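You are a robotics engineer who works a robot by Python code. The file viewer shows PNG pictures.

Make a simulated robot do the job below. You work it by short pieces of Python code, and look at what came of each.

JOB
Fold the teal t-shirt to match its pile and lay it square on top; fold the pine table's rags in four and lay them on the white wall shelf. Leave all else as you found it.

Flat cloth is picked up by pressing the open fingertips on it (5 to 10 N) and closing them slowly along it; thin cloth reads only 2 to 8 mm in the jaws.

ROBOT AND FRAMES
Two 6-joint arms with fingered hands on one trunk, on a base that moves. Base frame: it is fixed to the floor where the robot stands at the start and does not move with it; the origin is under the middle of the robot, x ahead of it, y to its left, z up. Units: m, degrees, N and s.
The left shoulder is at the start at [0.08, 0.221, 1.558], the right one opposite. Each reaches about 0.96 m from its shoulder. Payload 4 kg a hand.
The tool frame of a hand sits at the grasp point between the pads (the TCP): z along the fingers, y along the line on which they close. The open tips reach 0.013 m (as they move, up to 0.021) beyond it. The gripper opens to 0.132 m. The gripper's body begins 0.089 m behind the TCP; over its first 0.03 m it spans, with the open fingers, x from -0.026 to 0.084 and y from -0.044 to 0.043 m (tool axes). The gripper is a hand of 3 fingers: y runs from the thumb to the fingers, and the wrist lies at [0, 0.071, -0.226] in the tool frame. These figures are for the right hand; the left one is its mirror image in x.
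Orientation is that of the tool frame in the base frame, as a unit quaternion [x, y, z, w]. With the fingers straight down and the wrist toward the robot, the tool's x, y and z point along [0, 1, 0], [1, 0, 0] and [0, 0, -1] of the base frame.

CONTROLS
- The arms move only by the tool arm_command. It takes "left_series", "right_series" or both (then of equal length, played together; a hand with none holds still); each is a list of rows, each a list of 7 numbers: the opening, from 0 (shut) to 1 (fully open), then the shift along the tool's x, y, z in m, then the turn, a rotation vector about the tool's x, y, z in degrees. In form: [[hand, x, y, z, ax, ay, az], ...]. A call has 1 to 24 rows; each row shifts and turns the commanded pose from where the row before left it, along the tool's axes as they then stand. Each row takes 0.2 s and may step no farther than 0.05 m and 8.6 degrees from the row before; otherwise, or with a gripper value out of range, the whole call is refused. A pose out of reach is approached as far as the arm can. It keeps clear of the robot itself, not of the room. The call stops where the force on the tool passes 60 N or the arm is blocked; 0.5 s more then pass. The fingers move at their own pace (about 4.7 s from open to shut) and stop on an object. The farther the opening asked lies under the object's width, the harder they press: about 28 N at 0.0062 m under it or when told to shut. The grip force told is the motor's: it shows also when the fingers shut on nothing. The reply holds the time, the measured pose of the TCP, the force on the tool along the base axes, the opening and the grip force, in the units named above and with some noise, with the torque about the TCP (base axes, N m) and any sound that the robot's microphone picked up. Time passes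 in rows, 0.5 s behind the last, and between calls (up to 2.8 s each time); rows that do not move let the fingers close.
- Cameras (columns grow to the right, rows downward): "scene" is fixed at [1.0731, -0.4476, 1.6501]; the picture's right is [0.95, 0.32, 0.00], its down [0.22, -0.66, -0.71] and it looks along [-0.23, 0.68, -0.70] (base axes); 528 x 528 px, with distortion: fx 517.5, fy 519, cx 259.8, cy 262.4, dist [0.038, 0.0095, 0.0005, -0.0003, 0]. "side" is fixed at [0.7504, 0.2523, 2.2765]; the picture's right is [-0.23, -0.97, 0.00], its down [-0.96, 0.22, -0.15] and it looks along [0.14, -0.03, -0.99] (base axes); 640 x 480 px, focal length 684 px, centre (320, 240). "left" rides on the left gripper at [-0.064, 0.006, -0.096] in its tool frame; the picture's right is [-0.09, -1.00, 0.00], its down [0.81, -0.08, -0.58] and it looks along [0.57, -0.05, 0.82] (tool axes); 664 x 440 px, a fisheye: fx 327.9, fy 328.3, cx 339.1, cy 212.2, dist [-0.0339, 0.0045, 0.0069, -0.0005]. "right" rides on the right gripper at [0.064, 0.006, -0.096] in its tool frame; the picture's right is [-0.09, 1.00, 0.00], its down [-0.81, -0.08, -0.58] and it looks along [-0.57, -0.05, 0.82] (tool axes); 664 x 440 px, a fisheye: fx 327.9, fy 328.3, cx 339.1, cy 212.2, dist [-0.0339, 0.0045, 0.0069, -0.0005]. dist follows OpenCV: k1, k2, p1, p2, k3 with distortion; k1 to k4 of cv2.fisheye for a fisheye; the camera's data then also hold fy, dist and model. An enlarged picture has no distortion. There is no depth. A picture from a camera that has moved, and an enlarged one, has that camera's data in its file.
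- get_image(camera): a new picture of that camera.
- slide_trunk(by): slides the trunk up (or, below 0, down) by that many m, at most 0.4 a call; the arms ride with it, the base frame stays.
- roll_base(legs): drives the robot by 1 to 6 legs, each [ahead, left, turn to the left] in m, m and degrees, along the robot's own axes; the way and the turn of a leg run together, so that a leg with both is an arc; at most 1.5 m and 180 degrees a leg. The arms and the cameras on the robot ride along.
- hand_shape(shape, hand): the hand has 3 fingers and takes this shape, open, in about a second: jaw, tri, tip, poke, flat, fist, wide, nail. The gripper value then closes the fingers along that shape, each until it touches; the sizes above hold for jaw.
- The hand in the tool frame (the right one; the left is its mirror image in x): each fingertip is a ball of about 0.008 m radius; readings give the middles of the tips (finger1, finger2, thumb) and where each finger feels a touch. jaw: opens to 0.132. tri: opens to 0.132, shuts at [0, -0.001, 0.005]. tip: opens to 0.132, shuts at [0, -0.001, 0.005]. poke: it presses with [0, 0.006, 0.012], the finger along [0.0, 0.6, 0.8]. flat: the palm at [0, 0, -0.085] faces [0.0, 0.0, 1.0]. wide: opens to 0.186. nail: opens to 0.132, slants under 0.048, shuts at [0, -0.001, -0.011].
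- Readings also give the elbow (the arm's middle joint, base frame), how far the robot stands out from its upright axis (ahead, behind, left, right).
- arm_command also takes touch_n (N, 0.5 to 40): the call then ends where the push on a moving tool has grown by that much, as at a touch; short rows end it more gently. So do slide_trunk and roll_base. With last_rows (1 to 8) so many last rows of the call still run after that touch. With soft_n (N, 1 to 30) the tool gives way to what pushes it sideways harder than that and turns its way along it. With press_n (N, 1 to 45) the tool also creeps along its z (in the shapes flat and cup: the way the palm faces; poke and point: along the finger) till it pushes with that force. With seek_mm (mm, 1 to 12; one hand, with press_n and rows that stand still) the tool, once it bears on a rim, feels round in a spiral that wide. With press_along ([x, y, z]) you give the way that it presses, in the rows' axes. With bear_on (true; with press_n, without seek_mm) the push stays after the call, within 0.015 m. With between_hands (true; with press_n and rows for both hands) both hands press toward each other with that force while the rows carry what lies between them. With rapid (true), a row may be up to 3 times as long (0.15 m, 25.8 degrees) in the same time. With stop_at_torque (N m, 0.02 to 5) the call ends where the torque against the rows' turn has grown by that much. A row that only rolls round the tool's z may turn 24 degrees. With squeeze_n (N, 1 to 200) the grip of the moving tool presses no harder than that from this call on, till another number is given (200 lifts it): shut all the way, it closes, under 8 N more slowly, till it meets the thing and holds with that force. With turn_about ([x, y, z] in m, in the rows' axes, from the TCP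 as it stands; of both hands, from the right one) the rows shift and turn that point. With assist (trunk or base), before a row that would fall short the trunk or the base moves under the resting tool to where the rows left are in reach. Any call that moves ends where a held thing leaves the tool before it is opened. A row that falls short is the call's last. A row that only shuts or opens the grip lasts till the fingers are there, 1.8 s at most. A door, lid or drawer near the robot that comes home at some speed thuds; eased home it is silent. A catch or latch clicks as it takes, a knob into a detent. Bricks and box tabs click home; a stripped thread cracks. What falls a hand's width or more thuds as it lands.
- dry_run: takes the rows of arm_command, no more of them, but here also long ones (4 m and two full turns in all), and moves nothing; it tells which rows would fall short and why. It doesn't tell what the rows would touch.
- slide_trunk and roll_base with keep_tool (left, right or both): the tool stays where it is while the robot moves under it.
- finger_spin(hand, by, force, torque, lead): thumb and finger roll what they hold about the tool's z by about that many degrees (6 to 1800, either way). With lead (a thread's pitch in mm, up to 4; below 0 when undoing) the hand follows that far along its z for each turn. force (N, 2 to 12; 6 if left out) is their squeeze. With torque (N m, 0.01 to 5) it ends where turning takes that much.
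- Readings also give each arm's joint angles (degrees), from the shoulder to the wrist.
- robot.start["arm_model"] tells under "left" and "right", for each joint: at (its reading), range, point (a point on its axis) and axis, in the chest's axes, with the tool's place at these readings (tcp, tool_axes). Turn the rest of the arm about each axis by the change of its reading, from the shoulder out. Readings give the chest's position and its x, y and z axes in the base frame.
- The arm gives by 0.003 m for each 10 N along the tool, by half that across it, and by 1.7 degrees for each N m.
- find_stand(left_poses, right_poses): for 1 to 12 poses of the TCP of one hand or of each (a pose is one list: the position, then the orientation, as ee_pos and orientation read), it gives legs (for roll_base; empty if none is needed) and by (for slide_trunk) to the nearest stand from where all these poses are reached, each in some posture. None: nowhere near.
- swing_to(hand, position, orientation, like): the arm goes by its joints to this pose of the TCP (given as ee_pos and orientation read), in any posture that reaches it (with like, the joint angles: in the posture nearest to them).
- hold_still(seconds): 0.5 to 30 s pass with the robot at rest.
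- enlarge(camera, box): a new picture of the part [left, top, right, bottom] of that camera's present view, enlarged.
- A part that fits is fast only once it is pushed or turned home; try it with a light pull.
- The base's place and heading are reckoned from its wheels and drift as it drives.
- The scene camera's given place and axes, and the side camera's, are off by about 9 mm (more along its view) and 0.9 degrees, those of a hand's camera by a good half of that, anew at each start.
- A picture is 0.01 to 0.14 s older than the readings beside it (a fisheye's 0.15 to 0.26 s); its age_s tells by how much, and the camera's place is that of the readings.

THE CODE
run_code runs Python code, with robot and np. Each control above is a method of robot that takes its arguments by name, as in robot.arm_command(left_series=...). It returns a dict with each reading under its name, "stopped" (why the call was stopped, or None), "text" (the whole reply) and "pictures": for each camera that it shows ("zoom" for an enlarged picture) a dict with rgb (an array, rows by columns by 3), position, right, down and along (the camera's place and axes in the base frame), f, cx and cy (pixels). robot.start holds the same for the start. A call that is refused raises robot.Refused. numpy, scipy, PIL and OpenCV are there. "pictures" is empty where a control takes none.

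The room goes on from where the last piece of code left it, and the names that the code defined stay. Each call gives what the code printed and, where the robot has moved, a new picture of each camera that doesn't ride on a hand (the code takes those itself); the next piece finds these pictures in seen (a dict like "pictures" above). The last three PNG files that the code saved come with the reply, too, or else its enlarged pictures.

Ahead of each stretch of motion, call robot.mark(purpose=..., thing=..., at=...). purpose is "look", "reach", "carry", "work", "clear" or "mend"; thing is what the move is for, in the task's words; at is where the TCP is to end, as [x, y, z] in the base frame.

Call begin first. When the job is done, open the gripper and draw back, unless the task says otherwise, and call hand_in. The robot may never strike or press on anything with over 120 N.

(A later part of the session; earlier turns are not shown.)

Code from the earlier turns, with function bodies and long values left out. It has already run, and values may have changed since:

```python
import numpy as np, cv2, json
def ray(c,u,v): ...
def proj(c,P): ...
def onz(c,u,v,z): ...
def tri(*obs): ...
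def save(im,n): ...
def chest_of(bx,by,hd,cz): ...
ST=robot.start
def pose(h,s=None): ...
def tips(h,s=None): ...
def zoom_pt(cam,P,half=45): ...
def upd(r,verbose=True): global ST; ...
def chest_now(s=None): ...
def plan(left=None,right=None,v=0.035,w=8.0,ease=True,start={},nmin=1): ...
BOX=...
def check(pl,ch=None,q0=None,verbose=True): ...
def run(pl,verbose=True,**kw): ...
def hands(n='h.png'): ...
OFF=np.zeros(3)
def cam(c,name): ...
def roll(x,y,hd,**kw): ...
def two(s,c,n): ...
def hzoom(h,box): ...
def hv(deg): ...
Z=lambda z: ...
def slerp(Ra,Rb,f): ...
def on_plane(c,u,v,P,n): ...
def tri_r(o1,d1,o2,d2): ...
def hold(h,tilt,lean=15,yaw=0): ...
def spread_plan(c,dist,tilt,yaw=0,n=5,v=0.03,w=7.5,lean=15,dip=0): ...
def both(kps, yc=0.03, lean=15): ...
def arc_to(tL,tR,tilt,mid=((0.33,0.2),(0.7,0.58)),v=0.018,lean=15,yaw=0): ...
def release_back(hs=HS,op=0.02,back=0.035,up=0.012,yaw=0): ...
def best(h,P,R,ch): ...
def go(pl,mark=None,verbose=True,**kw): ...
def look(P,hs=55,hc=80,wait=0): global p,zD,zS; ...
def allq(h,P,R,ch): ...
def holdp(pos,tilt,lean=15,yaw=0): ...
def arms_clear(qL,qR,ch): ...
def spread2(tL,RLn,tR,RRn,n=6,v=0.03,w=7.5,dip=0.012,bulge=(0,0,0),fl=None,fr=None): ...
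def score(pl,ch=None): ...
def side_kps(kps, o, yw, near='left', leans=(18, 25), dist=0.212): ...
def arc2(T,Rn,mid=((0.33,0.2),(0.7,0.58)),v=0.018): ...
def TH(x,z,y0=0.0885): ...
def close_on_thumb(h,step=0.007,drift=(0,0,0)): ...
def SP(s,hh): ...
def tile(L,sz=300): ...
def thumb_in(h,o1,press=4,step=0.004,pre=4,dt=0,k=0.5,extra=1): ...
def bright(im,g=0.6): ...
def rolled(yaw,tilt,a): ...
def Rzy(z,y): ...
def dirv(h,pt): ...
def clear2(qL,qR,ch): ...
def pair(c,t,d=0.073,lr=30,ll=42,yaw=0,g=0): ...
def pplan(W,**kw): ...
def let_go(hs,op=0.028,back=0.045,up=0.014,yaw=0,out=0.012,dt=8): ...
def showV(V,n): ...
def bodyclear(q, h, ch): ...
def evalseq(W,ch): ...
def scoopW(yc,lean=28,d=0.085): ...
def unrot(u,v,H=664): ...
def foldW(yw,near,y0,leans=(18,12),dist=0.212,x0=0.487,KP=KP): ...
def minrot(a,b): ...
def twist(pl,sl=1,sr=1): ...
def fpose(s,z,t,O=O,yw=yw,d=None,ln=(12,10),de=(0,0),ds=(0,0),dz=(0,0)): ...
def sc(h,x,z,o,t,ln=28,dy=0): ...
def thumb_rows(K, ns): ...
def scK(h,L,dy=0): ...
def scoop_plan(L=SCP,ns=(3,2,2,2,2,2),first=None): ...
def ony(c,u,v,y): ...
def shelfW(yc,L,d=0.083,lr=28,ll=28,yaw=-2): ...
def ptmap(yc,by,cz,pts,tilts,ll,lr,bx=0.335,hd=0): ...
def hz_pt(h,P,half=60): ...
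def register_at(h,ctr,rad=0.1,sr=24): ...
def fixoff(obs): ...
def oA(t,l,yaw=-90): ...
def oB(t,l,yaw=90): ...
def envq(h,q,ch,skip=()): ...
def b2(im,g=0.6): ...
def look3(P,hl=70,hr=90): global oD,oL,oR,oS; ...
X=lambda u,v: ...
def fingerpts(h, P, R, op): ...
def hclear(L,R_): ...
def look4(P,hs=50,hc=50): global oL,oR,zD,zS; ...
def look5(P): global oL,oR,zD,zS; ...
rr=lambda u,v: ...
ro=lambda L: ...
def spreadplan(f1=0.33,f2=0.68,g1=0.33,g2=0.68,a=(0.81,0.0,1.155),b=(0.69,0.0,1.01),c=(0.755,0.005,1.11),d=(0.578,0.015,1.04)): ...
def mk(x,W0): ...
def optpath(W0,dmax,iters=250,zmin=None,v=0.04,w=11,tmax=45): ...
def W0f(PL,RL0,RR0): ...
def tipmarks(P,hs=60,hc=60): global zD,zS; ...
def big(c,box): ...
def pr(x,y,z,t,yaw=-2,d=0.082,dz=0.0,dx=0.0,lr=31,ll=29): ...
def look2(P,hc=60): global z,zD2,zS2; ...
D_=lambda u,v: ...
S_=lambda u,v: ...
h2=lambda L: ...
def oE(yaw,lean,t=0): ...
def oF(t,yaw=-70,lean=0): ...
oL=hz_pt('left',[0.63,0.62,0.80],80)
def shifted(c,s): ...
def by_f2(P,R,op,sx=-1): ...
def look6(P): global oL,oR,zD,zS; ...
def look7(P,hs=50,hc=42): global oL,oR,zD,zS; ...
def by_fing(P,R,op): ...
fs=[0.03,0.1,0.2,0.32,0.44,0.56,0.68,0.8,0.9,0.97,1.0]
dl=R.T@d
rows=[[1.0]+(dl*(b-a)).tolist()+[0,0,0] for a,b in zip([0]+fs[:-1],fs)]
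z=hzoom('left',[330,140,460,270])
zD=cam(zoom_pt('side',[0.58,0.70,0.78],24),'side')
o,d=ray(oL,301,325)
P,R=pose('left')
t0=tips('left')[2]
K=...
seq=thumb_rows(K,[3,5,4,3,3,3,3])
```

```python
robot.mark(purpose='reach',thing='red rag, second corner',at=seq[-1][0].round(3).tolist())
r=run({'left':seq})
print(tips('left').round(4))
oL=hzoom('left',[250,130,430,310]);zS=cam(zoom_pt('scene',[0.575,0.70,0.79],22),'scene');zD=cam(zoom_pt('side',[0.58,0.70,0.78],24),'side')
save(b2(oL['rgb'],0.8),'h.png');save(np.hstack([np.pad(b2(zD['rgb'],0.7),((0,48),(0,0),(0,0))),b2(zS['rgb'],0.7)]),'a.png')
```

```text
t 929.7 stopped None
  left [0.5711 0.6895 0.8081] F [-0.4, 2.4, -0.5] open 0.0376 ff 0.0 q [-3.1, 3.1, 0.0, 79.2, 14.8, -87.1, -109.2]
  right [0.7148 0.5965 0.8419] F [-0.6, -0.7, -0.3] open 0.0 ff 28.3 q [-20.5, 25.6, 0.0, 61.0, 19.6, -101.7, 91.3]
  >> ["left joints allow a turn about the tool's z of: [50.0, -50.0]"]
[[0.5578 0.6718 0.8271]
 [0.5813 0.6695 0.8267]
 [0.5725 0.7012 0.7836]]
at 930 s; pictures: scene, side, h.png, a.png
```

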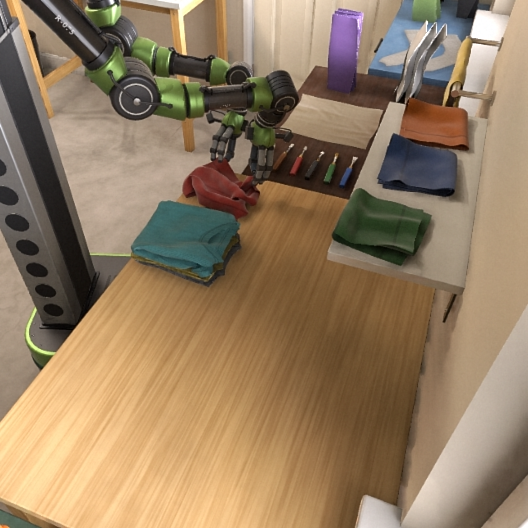

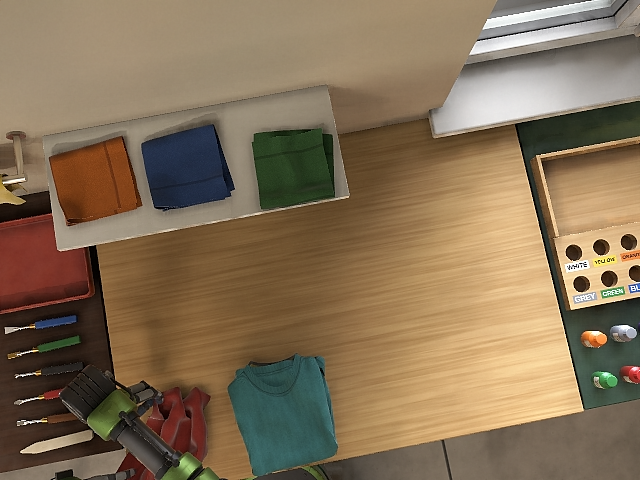

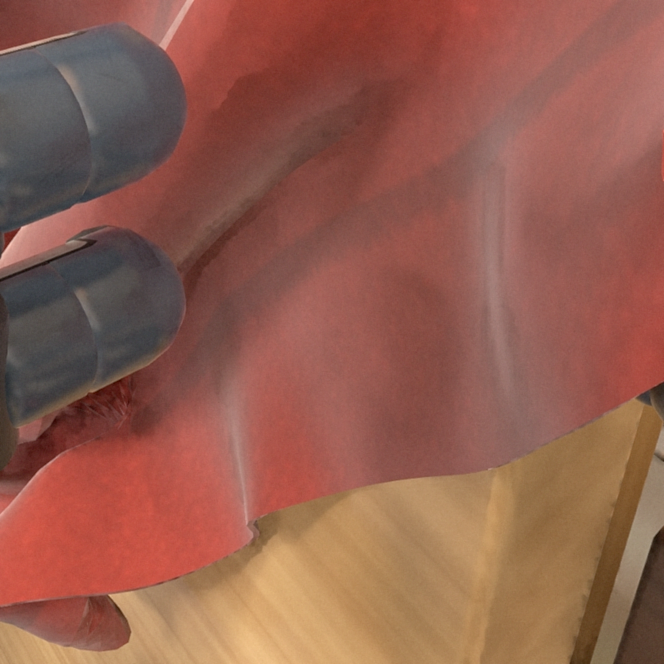

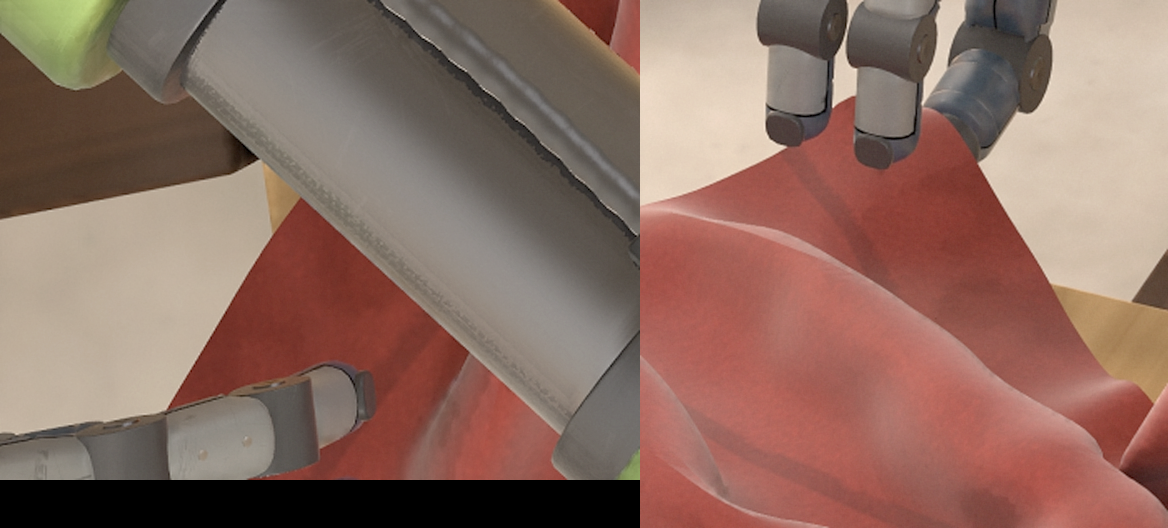

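```python
oL=hzoom('left',[300,110,520,330]);im=b2(oL['rgb'],0.8).copy()
u,v=proj(oL,tips('left')[2])[0];cv2.circle(im,(int(u),int(v)),int(0.008*oL['f']/np.linalg.norm(tips('left')[2]-oL['position'])),(0,255,0),1);save(im,'h.png')
```

```text
at 930 s; pictures: h.png
```

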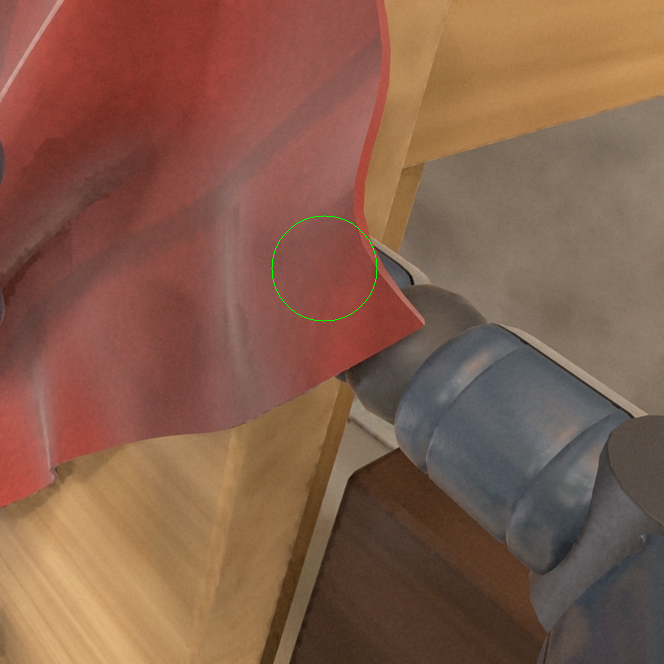

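```python
pl=close_on_thumb('left',step=0.0055,drift=(0,-0.002,0.006))
robot.mark(purpose='reach',thing='red rag, grip the second corner',at=pl['left'][-1][0].round(3).tolist())
r=run(pl);print(r['left_fingertips'],tips('left').round(4))
oL=hzoom('left',[250,110,470,330]);oR=hzoom('right',[220,80,440,300]);save(np.hstack([b2(oL['rgb'],0.8),b2(oR['rgb'],0.8)]),'h.png')
zS=cam(zoom_pt('scene',[0.63,0.63,0.80],50),'scene');save(b2(zS['rgb'],0.75),'a.png')
```

```text
t 932.2 stopped None
  left [0.5722 0.6973 0.7991] F [0.0, 1.6, -1.3] open 0.0 ff 27.9 q [-2.0, 4.0, 0.0, 76.6, 14.8, -85.7, -110.7]
  right [0.7148 0.5965 0.842 ] F [-0.5, -0.5, -0.5] open 0.0 ff 28.0 q [-20.5, 25.6, 0.0, 61.1, 19.6, -101.7, 91.3]
  >> ["left joints allow a turn about the tool's z of: [50.0, -60.0]"]
[[-0.0125, 0.0064, 0.0062], [0.0124, 0.0056, 0.0059], [0.0004, -0.0058, 0.0052]] [[0.5591 0.6895 0.8009]
 [0.584  0.6884 0.8004]
 [0.5725 0.6963 0.7914]]
at 932 s; pictures: scene, side, h.png, a.png
```

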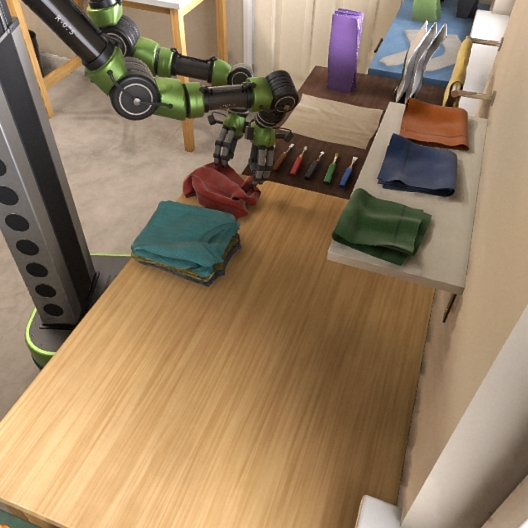

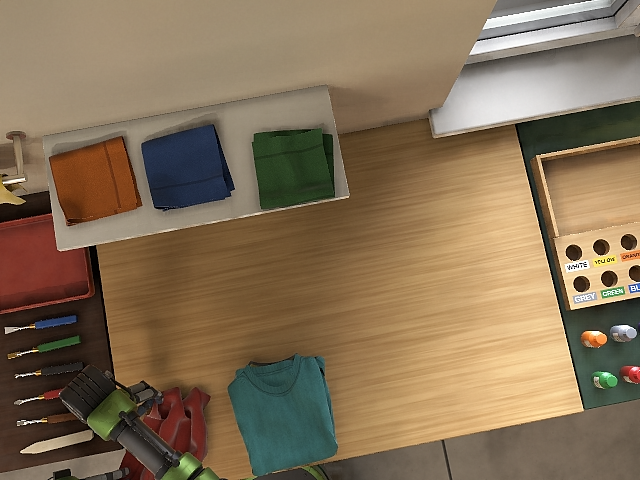

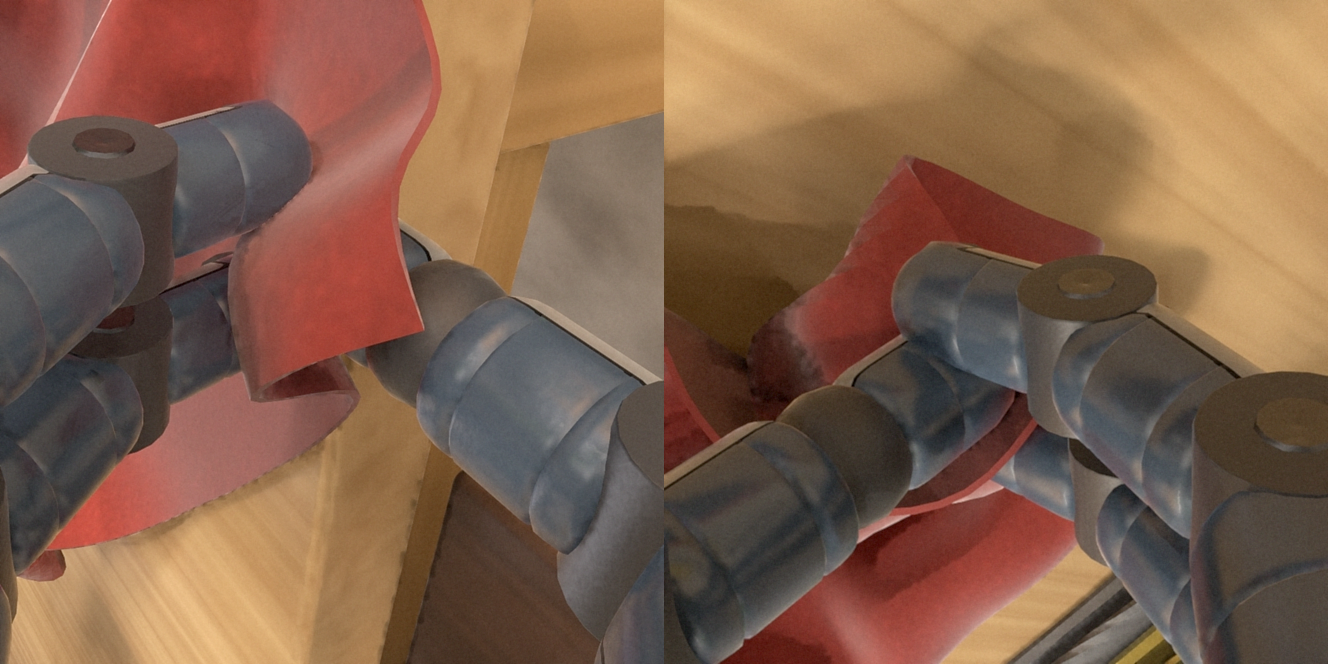

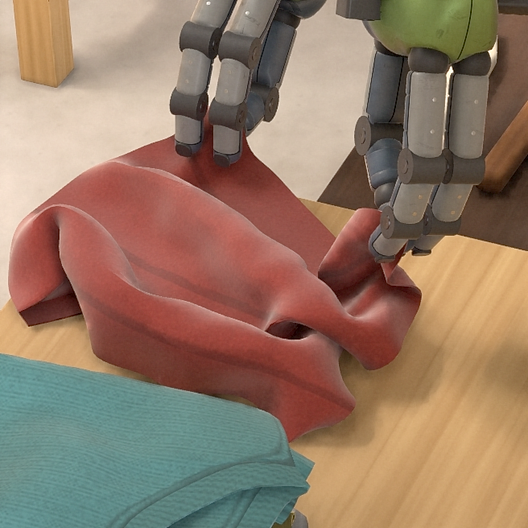

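```python
def fA(s,z,t,O,yw=-95,d=0.22,ln=(12,10),de=(0,0),ds=(0,0),dz=(0,0)):
    # near = left hand, far = right hand
    P_=np.array([O[0],O[1],z])+hv(yw)*s;e=hv(yw+90)
    return (P_+e*de[0]+hv(yw)*ds[0]+Z(dz[0]),holdp('right',t,ln[0],yw),0),(P_+e*(d+de[1])+hv(yw)*ds[1]+Z(dz[1]),holdp('left',t,ln[1],yw),0)
def WW(L): return {'left':[w[0] for w in L],'right':[w[1] for w in L]}
OA=np.array([0.478,0.09])
lay=[(0,1.04,46),(0.018,1.016,45),(0.06,0.981,44),(0.108,0.935,44),(0.146,0.894,44)];back=[(0.146,0.894,44),(0.1,0.87,43),(0.03,0.81,41),(-0.02,0.825,48)]
for bx in (0.18,0.2,0.228):
  for by in (0.05,0.08,0.12):
    for hd in (0,-8):
      print(bx,by,hd,'carry',evalseq(WW([fA(0,1.13,46,OA)]),chest_of(bx,by,hd,1.58)),'lay',[evalseq(WW([fA(*k,OA) for k in lay]),chest_of(bx,by,hd,c)) for c in (1.53,1.50)],'back',evalseq(WW([fA(*k,OA) for k in back]),chest_of(bx,by,hd,1.45)))
```

```text
0.18 0.05 0 carry (4, 0.075, 0.019, 99) lay [(10, 0.065, -0.001, 78), (5, 0.051, -0.008, 83)] back None
0.18 0.05 -8 carry (3, 0.086, 0.018, 99) lay [(9, 0.072, 0.002, 78), (4, 0.059, -0.003, 82)] back None
0.18 0.08 0 carry (2, 0.059, 0.006, 99) lay [(8, 0.05, -0.005, 79), (3, 0.036, -0.015, 84)] back None
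0.18 0.08 -8 carry (4, 0.074, 0.009, 99) lay [(10, 0.058, -0.002, 79), (5, 0.044, -0.009, 84)] back None
0.18 0.12 0 carry None lay [(5, 0.03, -0.013, 80), (1, 0.013, -0.02, 85)] back (10, -0.0, -0.002, 73)
0.18 0.12 -8 carry (3, 0.053, -0.002, 99) lay [(9, 0.038, -0.007, 80), (5, 0.023, -0.014, 85)] back None
0.2 0.05 0 carry (2, 0.071, 0.015, 99) lay [(8, 0.065, -0.007, 78), (3, 0.054, -0.014, 83)] back None
0.2 0.05 -8 carry (1, 0.084, 0.015, 99) lay [(7, 0.069, -0.004, 78), (3, 0.058, -0.009, 82)] back None
0.2 0.08 0 carry None lay [(6, 0.05, -0.013, 79), (1, 0.038, -0.024, 84)] back (10, 0.029, -0.007, 71)
0.2 0.08 -8 carry (2, 0.067, 0.005, 99) lay [(8, 0.054, -0.009, 79), (4, 0.043, -0.016, 84)] back None
0.2 0.12 0 carry None lay [(4, 0.028, -0.021, 80), None] back (9, 0.004, -0.004, 72)
0.2 0.12 -8 carry (1, 0.046, -0.007, 99) lay [(7, 0.034, -0.014, 80), (2, 0.022, -0.022, 85)] back None
0.228 0.05 0 carry None lay [(5, 0.066, -0.016, 78), (1, 0.06, -0.024, 83)] back (9, 0.055, -0.013, 69)
0.228 0.05 -8 carry None lay [(5, 0.066, -0.013, 78), (1, 0.058, -0.018, 82)] back None
0.228 0.08 0 carry None lay [(3, 0.05, -0.021, 79), None] back (8, 0.038, -0.01, 69)
0.228 0.08 -8 carry (0, 0.061, -0.002, 98) lay [(7, 0.051, -0.018, 79), (2, 0.043, -0.026, 84)] back None
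0.228 0.12 0 carry None lay [(1, 0.028, -0.032, 80), None] back (8, 0.012, -0.007, 71)
0.228 0.12 -8 carry None lay [(4, 0.03, -0.023, 81), None] back (9, 0.013, -0.006, 68)
at 932 s; pictures: none, as the robot has not moved
```

```python
import time
t0=time.time()
for bx,by,hd in ((0.12,0.03,0),(0.15,0.03,0),(0.15,-0.01,0),(0.18,0.0,0),(0.15,0.03,-8),(0.15,0.0,6),(0.18,-0.04,0),(0.16,0.05,0)):
      print(bx,by,hd,'carry',evalseq(WW([fA(0,1.13,46,OA)]),chest_of(bx,by,hd,1.585)),'lay',[evalseq(WW([fA(*k,OA) for k in lay]),chest_of(bx,by,hd,c)) for c in (1.56,1.52,1.48)],'back',[evalseq(WW([fA(*k,OA) for k in back]),chest_of(bx,by,hd,c)) for c in (1.44,1.40,1.36)])
for k in lay+back:
    a,b=fA(*k,OA);ch=chest_of(0.16,0.03,0,1.52 if k in lay else 1.41);print(k,best('left',a[0],a[1],ch),best('right',b[0],b[1],ch))
print(time.time()-t0)
```

```text
0.12 0.03 0 carry (8, 0.084, 0.031, 98) lay [None, (13, 0.075, 0.017, 79), (6, 0.054, 0.009, 86)] back [None, None, None]
0.15 0.03 0 carry (9, 0.087, 0.029, 99) lay [(19, 0.089, 0.023, 73), (13, 0.069, 0.01, 79), (7, 0.052, 0.001, 86)] back [None, None, None]
0.15 -0.01 0 carry (9, 0.099, 0.041, 98) lay [None, (12, 0.087, 0.023, 78), (7, 0.07, 0.009, 85)] back [None, None, None]
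0.18 0.0 0 carry (6, 0.102, 0.037, 99) lay [(15, 0.1, 0.025, 72), (9, 0.083, 0.013, 78), (3, 0.068, -0.002, 84)] back [None, None, None]
0.15 0.03 -8 carry (6, 0.088, 0.024, 95) lay [None, (9, 0.084, 0.011, 77), (4, 0.062, 0.003, 85)] back [None, None, None]
0.15 0.0 6 carry (9, 0.097, 0.041, 99) lay [(20, 0.093, 0.031, 73), (13, 0.076, 0.019, 79), (6, 0.06, 0.004, 86)] back [None, None, None]
0.18 -0.04 0 carry (6, 0.11, 0.029, 99) lay [None, (9, 0.099, 0.025, 76), (4, 0.086, 0.01, 83)] back [None, None, None]
0.16 0.05 0 carry (7, 0.085, 0.021, 99) lay [(18, 0.079, 0.017, 73), (11, 0.06, 0.003, 80), (5, 0.043, -0.004, 87)] back [None, None, None]
(0, 1.04, 46) [-13, -26, 135, 4, -100, -72] [-36, 43, 49, 1, -101, 138]
(0.018, 1.016, 45) [-19, -26, 131, 2, -96, -67] [-35, 40, 51, 1, -100, 136]
(0.06, 0.981, 44) [-31, -24, 125, -1, -91, -56] [-31, 34, 55, 2, -98, 133]
(0.108, 0.935, 44) [-41, -20, 114, -3, -85, -46] [-27, 30, 55, 1, -93, 129]
(0.146, 0.894, 44) [-47, -16, 104, -4, -79, -39] [-24, 28, 51, 1, -87, 125]
(0.146, 0.894, 44) [-47, -16, 104, -4, -79, -39] [-24, 28, 51, 1, -87, 125]
(0.1, 0.87, 43) [-40, -20, 122, -3, -93, -48] [-28, 29, 64, 2, -101, 129]
(0.03, 0.81, 41) [-26, -25, 116, -3, -82, -61] [-33, 41, 33, 4, -80, 133]
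(-0.02, 0.825, 48) [-6, -27, 118, 7, -81, -81] None
6.991208076477051
at 932 s; pictures: none, as the robot has not moved
```

```python
back=[(0.146,0.894,44),(0.1,0.87,43),(0.03,0.81,41),(0.0,0.82,44)]
for bx,by,hd in ((0.19,0.04,0),(0.19,0.06,0),(0.2,0.04,3),(0.18,0.05,4)):
      print(bx,by,hd,'carry',evalseq(WW([fA(0,1.13,46,OA)]),chest_of(bx,by,hd,1.585)),'lay',[evalseq(WW([fA(*k,OA) for k in lay]),chest_of(bx,by,hd,c)) for c in (1.55,1.53)],'back',[evalseq(WW([fA(*k,OA) for k in back]),chest_of(bx,by,hd,c)) for c in (1.47,1.44,1.41)])
bx,by,hd=ST['robot x, y, heading'];print(bx,by,hd,chest_now()[0])
On=np.array([bx,by])+hv(hd)[:2]*0.29+hv(hd+90)[:2]*0.045
A1,B1=fA(0,chest_now()[0][2]-0.46,46,On,yw=-95+hd,d=0.205)
PL,RL=pose('left');PR,RR=pose('right')
W=dict(left=[(PL+(A1[0]-PL)*[0.15,0.15,0.33],slerp(RL,A1[1],0.3),0),(PL+(A1[0]-PL)*[0.6,0.6,0.72],slerp(RL,A1[1],0.7),0),A1],
       right=[(PR+(B1[0]-PR)*[0.1,0.3,0.25],slerp(RR,B1[1],0.35),0),(PR+(B1[0]-PR)*[0.55,0.7,0.68],slerp(RR,B1[1],0.72),0),B1])
pl=plan(**W,v=0.022,w=5);ok,q=check(pl);print([round(float(np.linalg.norm(a[0]-b[0])),3) for a,b in zip(pl['left'],pl['right'])],A1[0],B1[0])
```

```text
0.19 0.04 0 carry (4, 0.081, 0.021, 99) lay [(14, 0.078, 0.008, 75), (10, 0.069, -0.001, 78)] back [None, (10, 0.047, -0.014, 73), (5, 0.048, -0.027, 80)]
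0.19 0.06 0 carry (3, 0.07, 0.013, 99) lay [(12, 0.068, 0.003, 75), (8, 0.06, -0.006, 79)] back [None, (9, 0.038, -0.013, 76), (4, 0.037, -0.027, 80)]
0.2 0.04 3 carry (2, 0.075, 0.019, 99) lay [(11, 0.075, 0.004, 75), (7, 0.067, -0.006, 78)] back [(10, 0.051, 0.001, 67), (8, 0.05, -0.016, 75), (3, 0.045, -0.032, 80)]
0.18 0.05 4 carry (3, 0.071, 0.018, 99) lay [(11, 0.069, 0.007, 75), (8, 0.06, -0.002, 78)] back [None, (9, 0.039, -0.012, 77), (4, 0.04, -0.026, 82)]
0.1866 0.5068 16.5 [0.1885 0.5078 1.4509]
rows 13 bad [] 0 margin {'left': (7, 2, 12), 'right': (4, 4, 11)} dq {'left': 7, 'right': 5} arms (np.float64(0.073), 'fing', 'fore', 12) env (np.float64(-0.005), 'R', 'fing', 'red', 0) qend {'left': [-20, -28, 140, 3, -102, -66], 'right': [-37, 34, 68, 1, -111, 140]}
[0.177, 0.174, 0.171, 0.17, 0.17, 0.171, 0.174, 0.178, 0.184, 0.19, 0.196, 0.202, 0.205] [0.4519 0.6323 0.9909] [0.6528 0.6732 0.9909]
at 932 s; pictures: none, as the robot has not moved
```

```python
r=go(pl,('carry','red rag, lift by two corners','left'))
if r and not r['stopped']:
    robot.mark(purpose='carry',thing='red rag, lift by two corners',at=(pose('left')[0]+Z(0.134)).round(3).tolist())
    upd(robot.slide_trunk(by=round(1.585-chest_now()[0][2],3)))
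    print(chest_now()[0])
    zS=cam(zoom_pt('scene',[0.56,0.65,0.99],80),'scene');save(b2(zS['rgb'],0.8),'a.png');p=hands('b.png')
```

```text
rows 13 bad [] 0 margin {'left': (7, 2, 12), 'right': (4, 4, 11)} dq {'left': 7, 'right': 5} arms (np.float64(0.073), 'fing', 'fore', 12) env (np.float64(-0.005), 'R', 'fing', 'red', 0) qend {'left': [-20, -28, 140, 3, -102, -66], 'right': [-37, 34, 68, 1, -111, 140]}
t 935.8 stopped None
  left [0.4528 0.6321 0.991 ] F [0.0, 2.0, -0.6] open 0.0 ff 28.3 q [-20.6, -28.4, 0.0, 140.4, 2.7, -101.7, -65.9]
  right [0.6526 0.6737 0.9909] F [-1.0, -1.1, -0.9] open 0.0 ff 28.1 q [-37.1, 33.7, 0.0, 68.9, 1.3, -111.9, 139.7]
  >> ["left joints allow a turn about the tool's z of: [90.0, -20.0]", "right joints allow a turn about the tool's z of: [40.0, -10.0]"]
t 938.1 stopped None
  left [0.453  0.6324 1.1243] F [-0.3, 1.2, -1.4] open 0.0 ff 27.7 q [-20.5, -28.4, 0.0, 140.2, 2.7, -101.6, -66.1]
  right [0.6523 0.6737 1.1238] F [-1.1, -1.5, -0.8] open 0.0 ff 27.9 q [-37.2, 33.6, 0.0, 68.8, 1.2, -111.6, 139.7]
[0.1869 0.5081 1.5853]
at 939 s; pictures: scene, side, a.png, b.png
```

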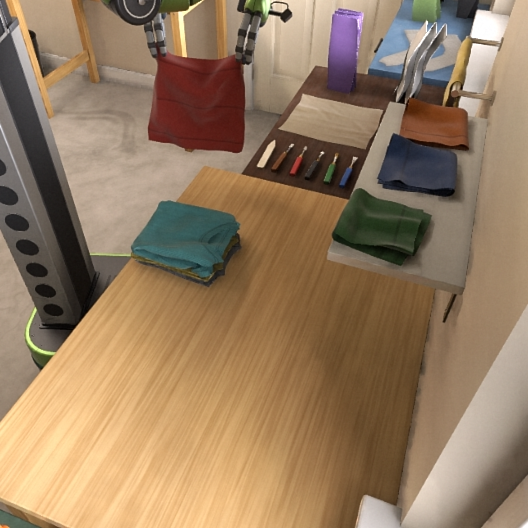

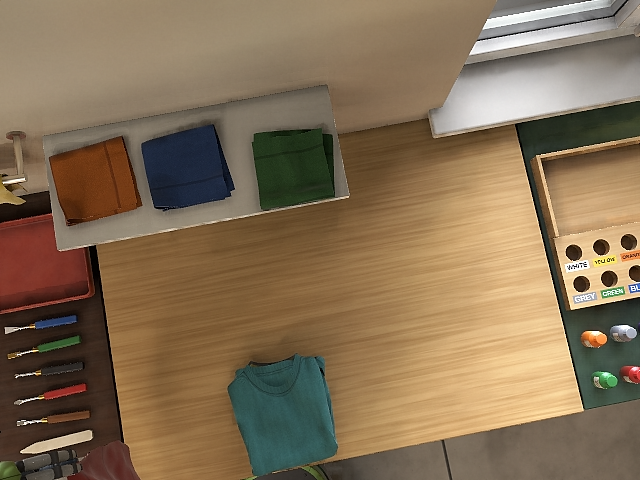

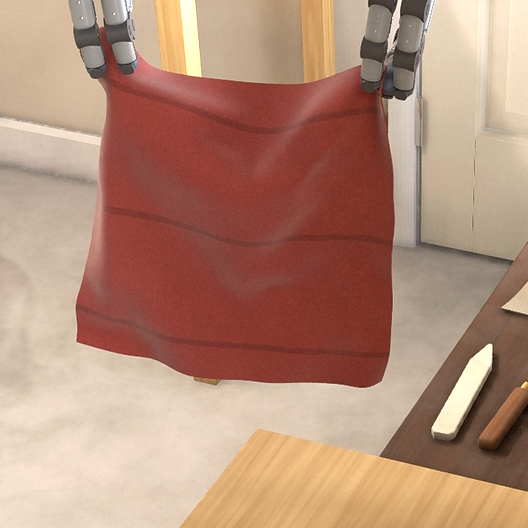

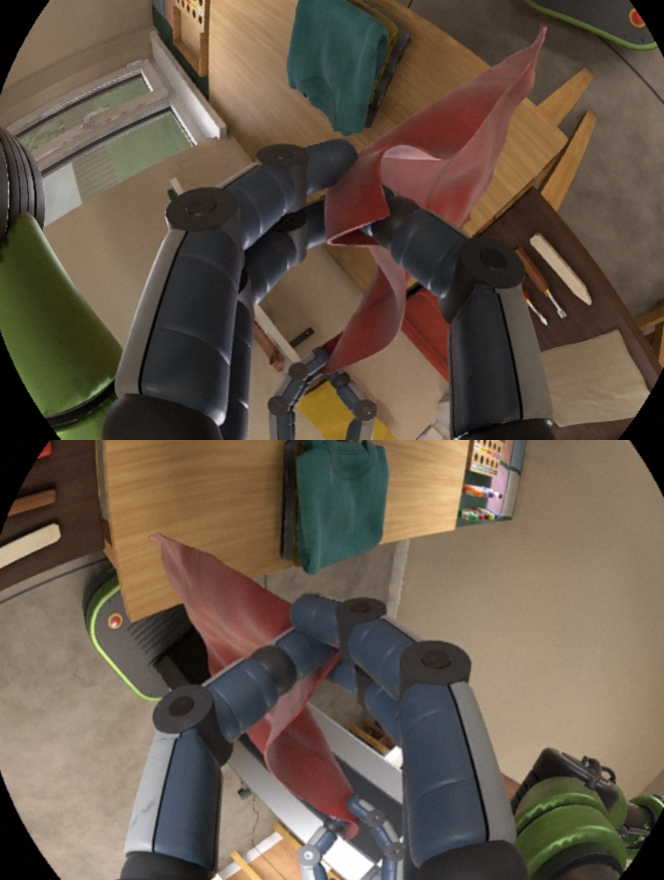

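```python
pL=p['left'];pR=p['right']
Bn=tri((pL,545,27),(zS,77,342));Bf=tri((pR,150,95),(zS,382,386));print(Bn,Bf,np.linalg.norm(Bn[0]-Bf[0]))
print(tips('left').round(3),tips('right').round(3))
oL=hzoom('left',[250,130,470,400]);oR=hzoom('right',[200,130,420,440]);print(oL['rgb'].shape,oR['rgb'].shape);save(b2(oL['rgb'],0.8),'h.png');save(b2(oR['rgb'],0.8),'h2.png')
```

```text
(array([0.4005, 0.6103, 0.8874]), [0.0002, 0.0002]) (array([0.6469, 0.6621, 0.8688]), [0.002, 0.002]) 0.25241504093992423
[[0.444 0.622 1.123]
 [0.466 0.63  1.125]
 [0.453 0.633 1.12 ]] [[0.664 0.672 1.119]
 [0.641 0.666 1.124]
 [0.652 0.673 1.12 ]]
(664, 664, 3) (664, 664, 3)
at 943 s; pictures: h.png, h2.png
```

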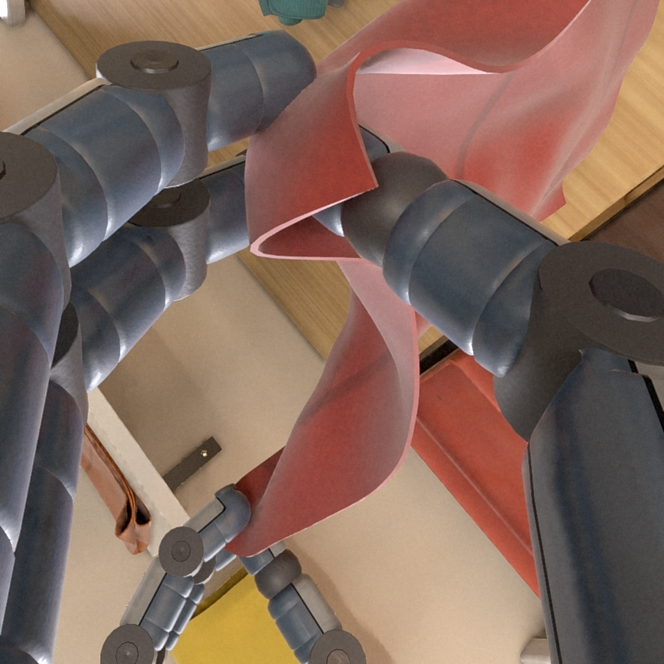

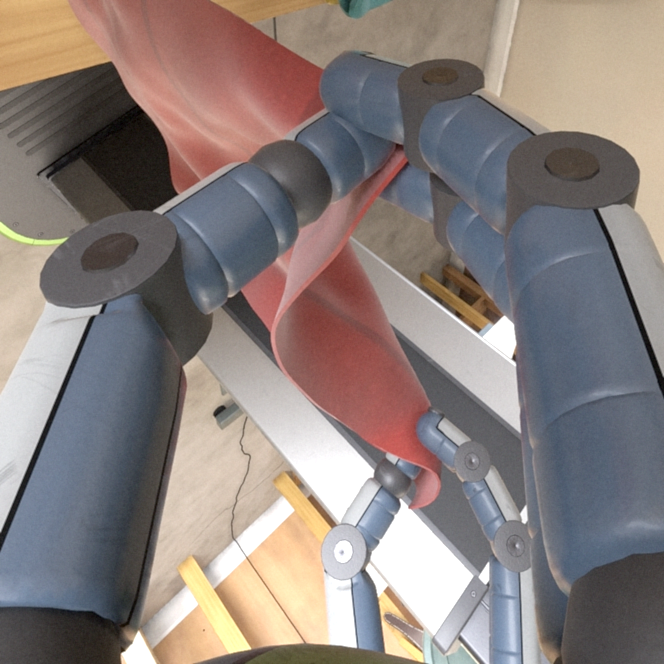

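```python
BOX.pop('red',None)
robot.mark(purpose='carry',thing='red rag, to the free part of the table',at=[0.48,0.085,1.124])
r=roll(0.19,0.04,0)
tipmarks([0.58,0.08,1.08],hs=90,hc=90)
```

```text
t 946.7 stopped None
  left [0.4814 0.093  1.1253] F [-0.4, 1.8, -0.3] open 0.0 ff 27.7 q [-20.6, -28.5, 0.0, 140.4, 2.7, -101.7, -65.9]
  right [0.6851 0.076  1.1248] F [-1.3, -1.0, -0.8] open 0.0 ff 28.0 q [-37.2, 33.5, 0.0, 69.1, 1.2, -111.8, 139.7]
[0.1902, 0.0495, 0.6] []
left [[353.0, 517.0], [342.0, 478.0], [335.0, 498.0]] [[702.0, 136.0], [737.0, 140.0], [729.0, 137.0]]
right [[284.0, 141.0], [295.0, 179.0], [282.0, 160.0]] [[1043.0, 243.0], [1002.0, 225.0], [1028.0, 233.0]]
at 948 s; pictures: scene, side, a.png
```

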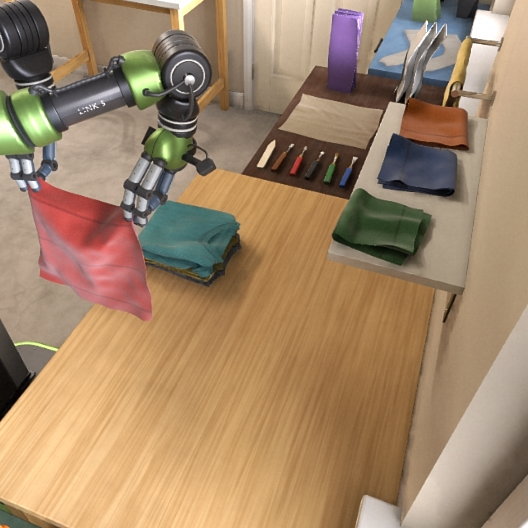

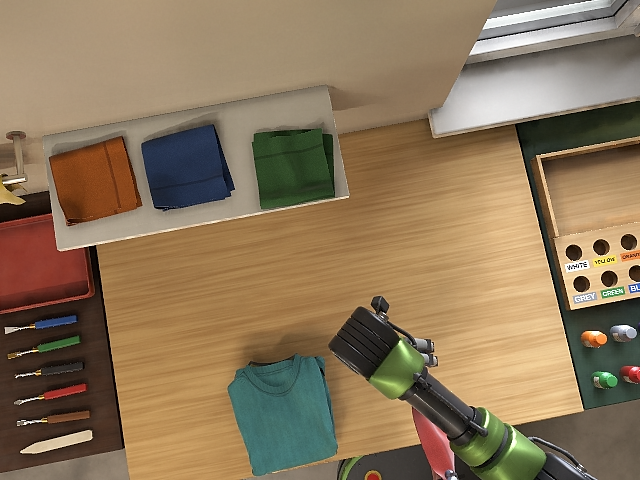

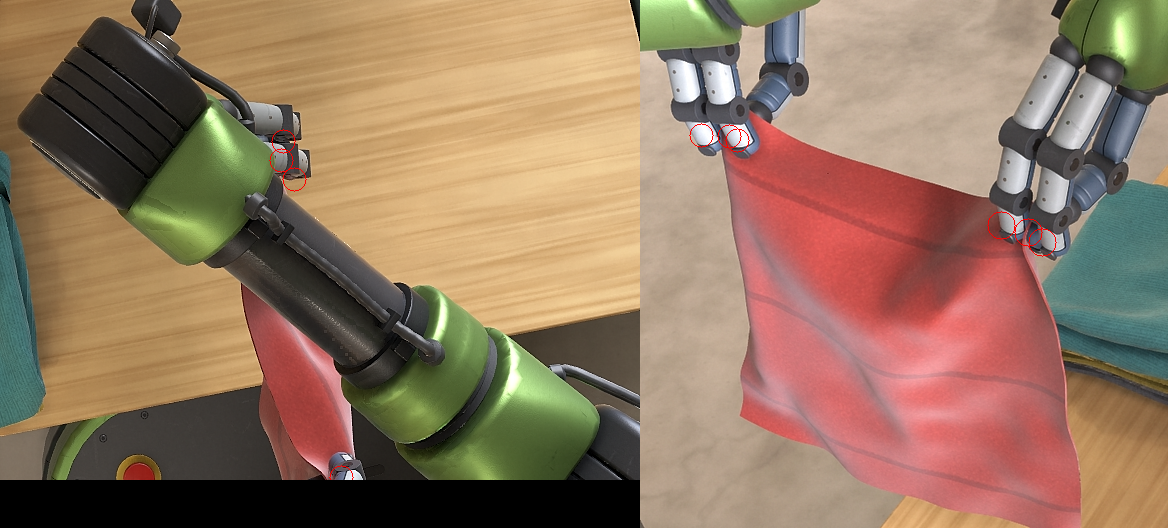

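```python
tl,tr=tips('left'),tips('right')
s=fixoff([(zS,tl[0],711-640,145),(zS,tl[1],745-640,148),(zS,tr[0],1052-640,248),(zS,tr[1],1012-640,232)])
OFF[:2]+=s;print(OFF)
zS=cam(zoom_pt('scene',[0.58,0.07,0.97],95),'scene');zD=cam(zoom_pt('side',[0.58,0.05,0.85],75),'side');two(zD,zS,'a.png');p=hands('b.png')
```

```text
shift [-0.0081  0.0037] res [ 0.0008 -0.0004 -0.0013 -0.0001 -0.0004 -0.0004 -0.0007  0.0005  0.0009 -0.      0.0003  0.0004]
[-0.0046  0.0002  0.    ]
at 952 s; pictures: a.png, b.png
```

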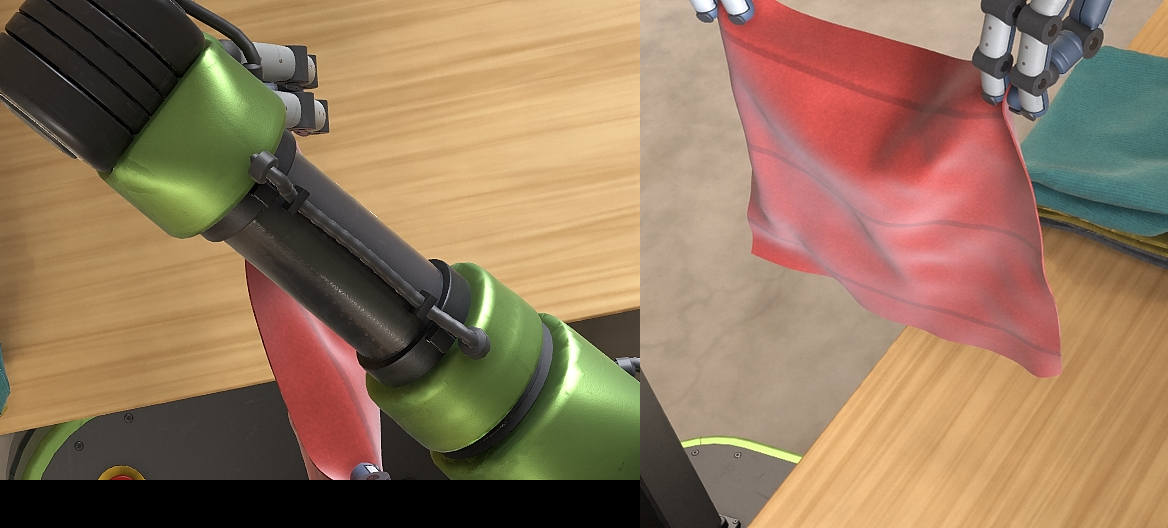

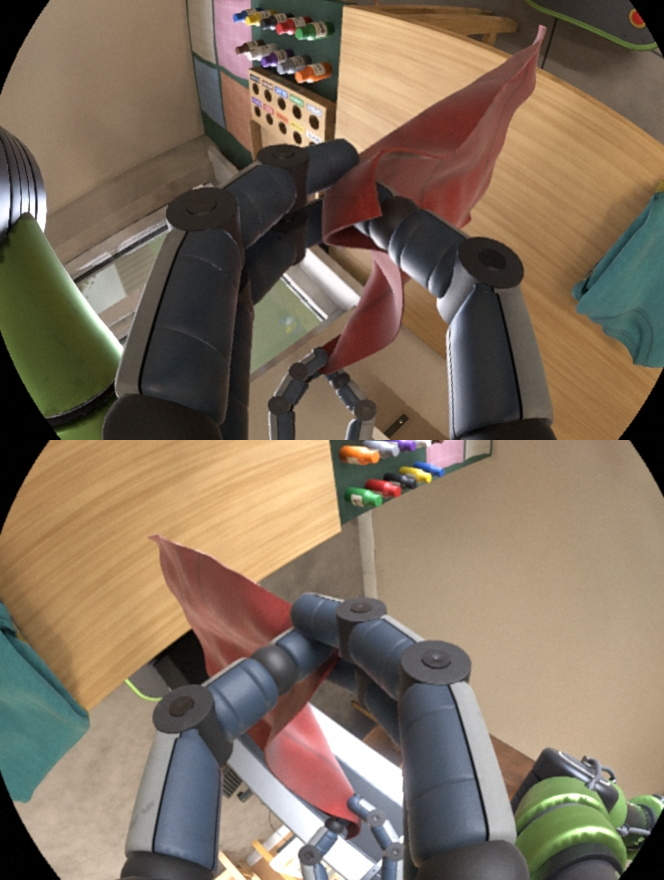

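```python
E=[onz(zD,u,v,0.782) for u,v in ((0,433),(275,381),(640,306))];print(np.round(E,4))
xe=np.polyval(np.polyfit([e[1] for e in E],[e[0] for e in E],1),0.02);print('edge at y=.02',xe)
OA=np.array([xe-0.002,0.09]);DA=0.215;dzA=(-0.008,0.010)
robot.mark(purpose='work',thing='red rag, first fold',at=[round(OA[0],3),0.09,1.035])
upd(robot.slide_trunk(by=-0.04))
pl=pplan([fA(0,1.043,46,OA,d=DA,dz=dzA)],v=0.014);r=go(pl)
zS=cam(zoom_pt('scene',[0.58,0.07,0.90],90),'scene');zD=cam(zoom_pt('side',[0.58,0.05,0.85],75),'side');two(zD,zS,'a.png');p=hands('b.png')
```

```text
[[ 0.4962  0.2672  0.782 ]
 [ 0.4886  0.0832  0.782 ]
 [ 0.4822 -0.1642  0.782 ]]
edge at y=.02 0.48763365865841507
t 953.7 stopped None
  left [0.4817 0.0946 1.0856] F [0.1, 1.9, 0.1] open 0.0 ff 28.1 q [-20.5, -28.5, 0.0, 140.5, 2.7, -101.8, -66.0]
  right [0.6856 0.0777 1.0849] F [-1.2, -1.1, -1.2] open 0.0 ff 28.3 q [-37.2, 33.6, 0.0, 69.1, 1.2, -111.8, 139.7]
rows 5 bad [] 0 margin {'left': (8, 2, 0), 'right': (5, 4, 0)} dq {'left': 2, 'right': 2} arms (np.float64(0.077), 'fing', 'fore', 0) env (np.float64(0.183), 'R', 'cam', 'green', 4) qend {'left': [-21, -29, 132, 3, -93, -66], 'right': [-36, 35, 60, 1, -105, 138]}
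t 955.6 stopped None
  left [0.4856 0.0891 1.0349] F [-0.1, 2.1, -0.6] open 0.0 ff 28.5 q [-21.5, -29.3, 0.0, 132.3, 2.5, -92.7, -65.5]
  right [0.6997 0.0702 1.053 ] F [-1.2, -0.7, -1.4] open 0.0 ff 28.4 q [-35.8, 34.6, 0.0, 61.9, 0.9, -105.8, 138.1]
  >> ["left joints allow a turn about the tool's z of: [80.0, -40.0]", "right joints allow a turn about the tool's z of: [40.0, -30.0]"]
at 956 s; pictures: scene, side, a.png, b.png
```

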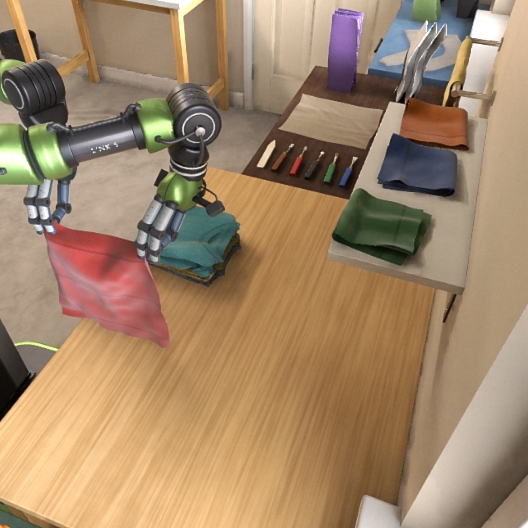

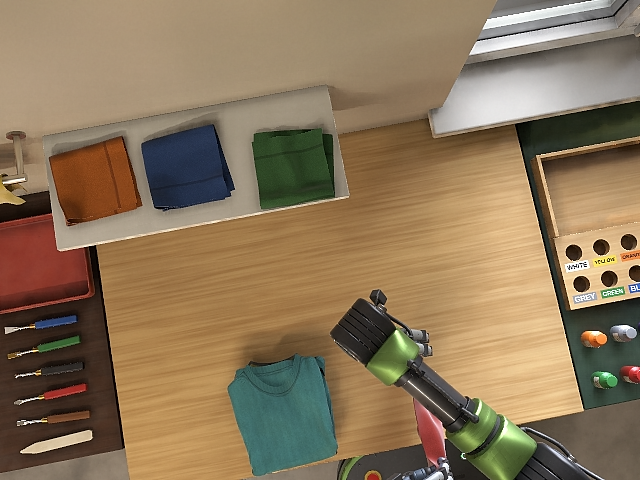

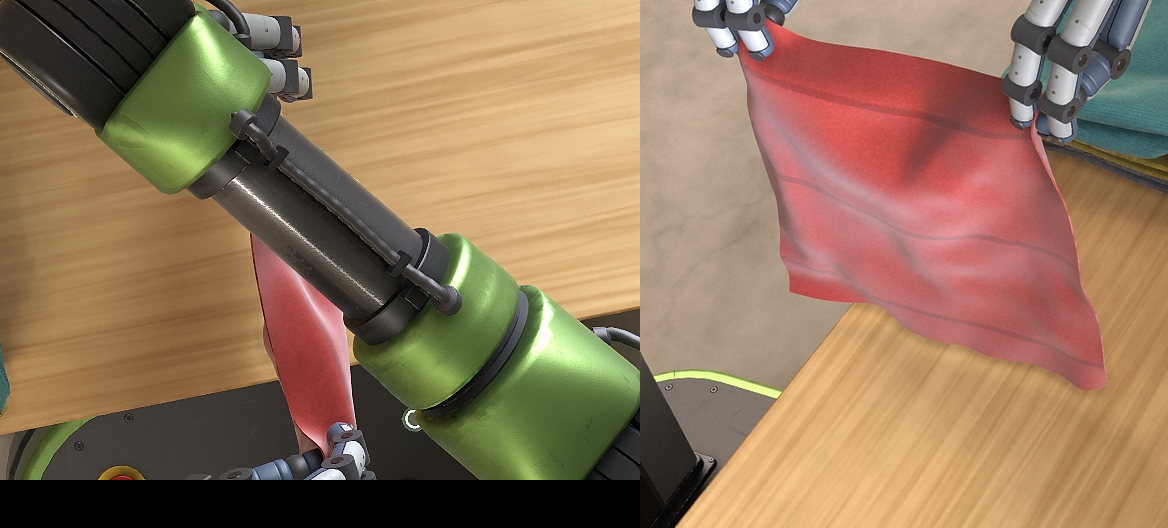

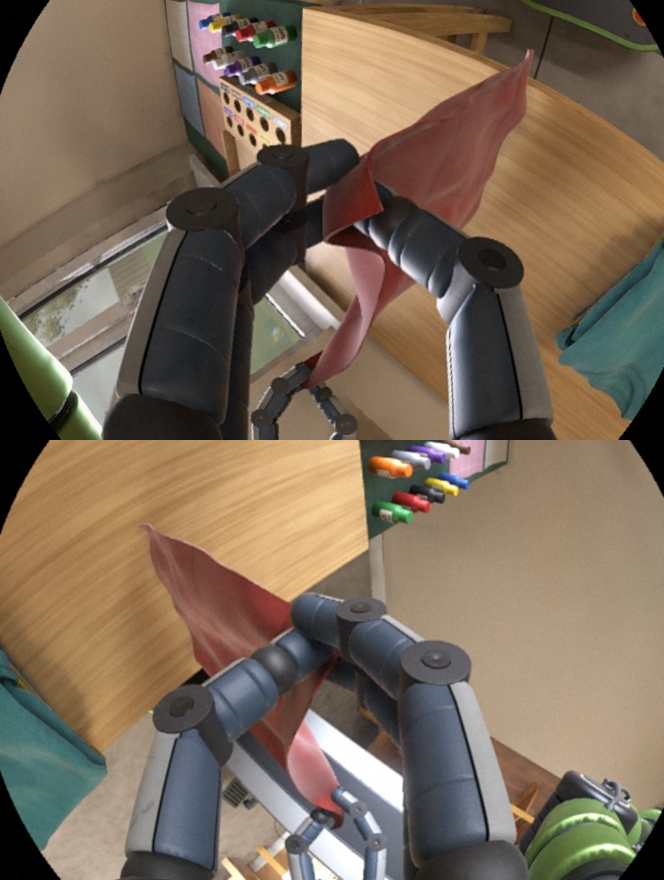

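```python
pL=p['left'];pR=p['right']
Bn=tri((pL,531,50),(zS,790-640,292));Bf=tri((pR,140,526-440),(zS,1106-640,386));print(Bn,Bf,np.linalg.norm(Bn[0]-Bf[0]))
layA=[(0.018,1.016,45),(0.06,0.981,44),(0.108,0.935,44),(0.146,0.894,44)]
pl=pplan([fA(*k,OA,d=DA,dz=dzA) for k in layA],v=0.018);check(pl)
```

```text
(array([0.4541, 0.0734, 0.7945]), [0.0022, 0.0022]) (array([0.7059, 0.0673, 0.8037]), [0.0009, 0.0009]) 0.252054768177726
rows 14 bad [] 0 margin {'left': (16, 2, 0), 'right': (11, 4, 0)} dq {'left': 4, 'right': 2} arms (np.float64(0.071), 'wrist', 'fore', 9) env (np.float64(0.151), 'L', 'palm', 'table', 13) qend {'left': [-53, -14, 98, -5, -74, -33], 'right': [-22, 22, 57, 1, -88, 124]}
at 956 s; pictures: none, as the robot has not moved
```

```python
dzA=(-0.005,0.007);YW=-94
pl=pplan([fA(*k,OA,yw=YW,d=DA,dz=dzA) for k in layA],v=0.018);r=go(pl,('work','red rag, first fold','left'))
zS=cam(zoom_pt('scene',[0.58,0.0,0.83],85),'scene');zD=cam(zoom_pt('side',[0.58,0.02,0.8],75),'side');two(zD,zS,'a.png');p=hands('b.png')
```

```text
rows 14 bad [] 0 margin {'left': (16, 2, 0), 'right': (11, 4, 0)} dq {'left': 4, 'right': 2} arms (np.float64(0.068), 'wrist', 'fore', 9) env (np.float64(0.154), 'L', 'palm', 'table', 13) qend {'left': [-53, -14, 98, -5, -75, -32], 'right': [-23, 23, 56, 0, -87, 124]}
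t 959.5 stopped None
  left [ 0.476  -0.0561  0.8887] F [0.1, 3.0, -0.1] open 0.0 ff 28.6 q [-53.7, -14.9, 0.0, 98.4, -5.3, -74.7, -31.5]
  right [ 0.6891 -0.0713  0.9008] F [-1.5, -0.6, -0.8] open 0.0 ff 27.7 q [-23.0, 22.1, 0.0, 57.1, 0.6, -87.8, 123.8]
  >> ["left joints allow a turn about the tool's z of: [100.0, -230.0]", "right joints allow a turn about the tool's z of: [40.0, -40.0]"]
at 960 s; pictures: scene, side, a.png, b.png
```

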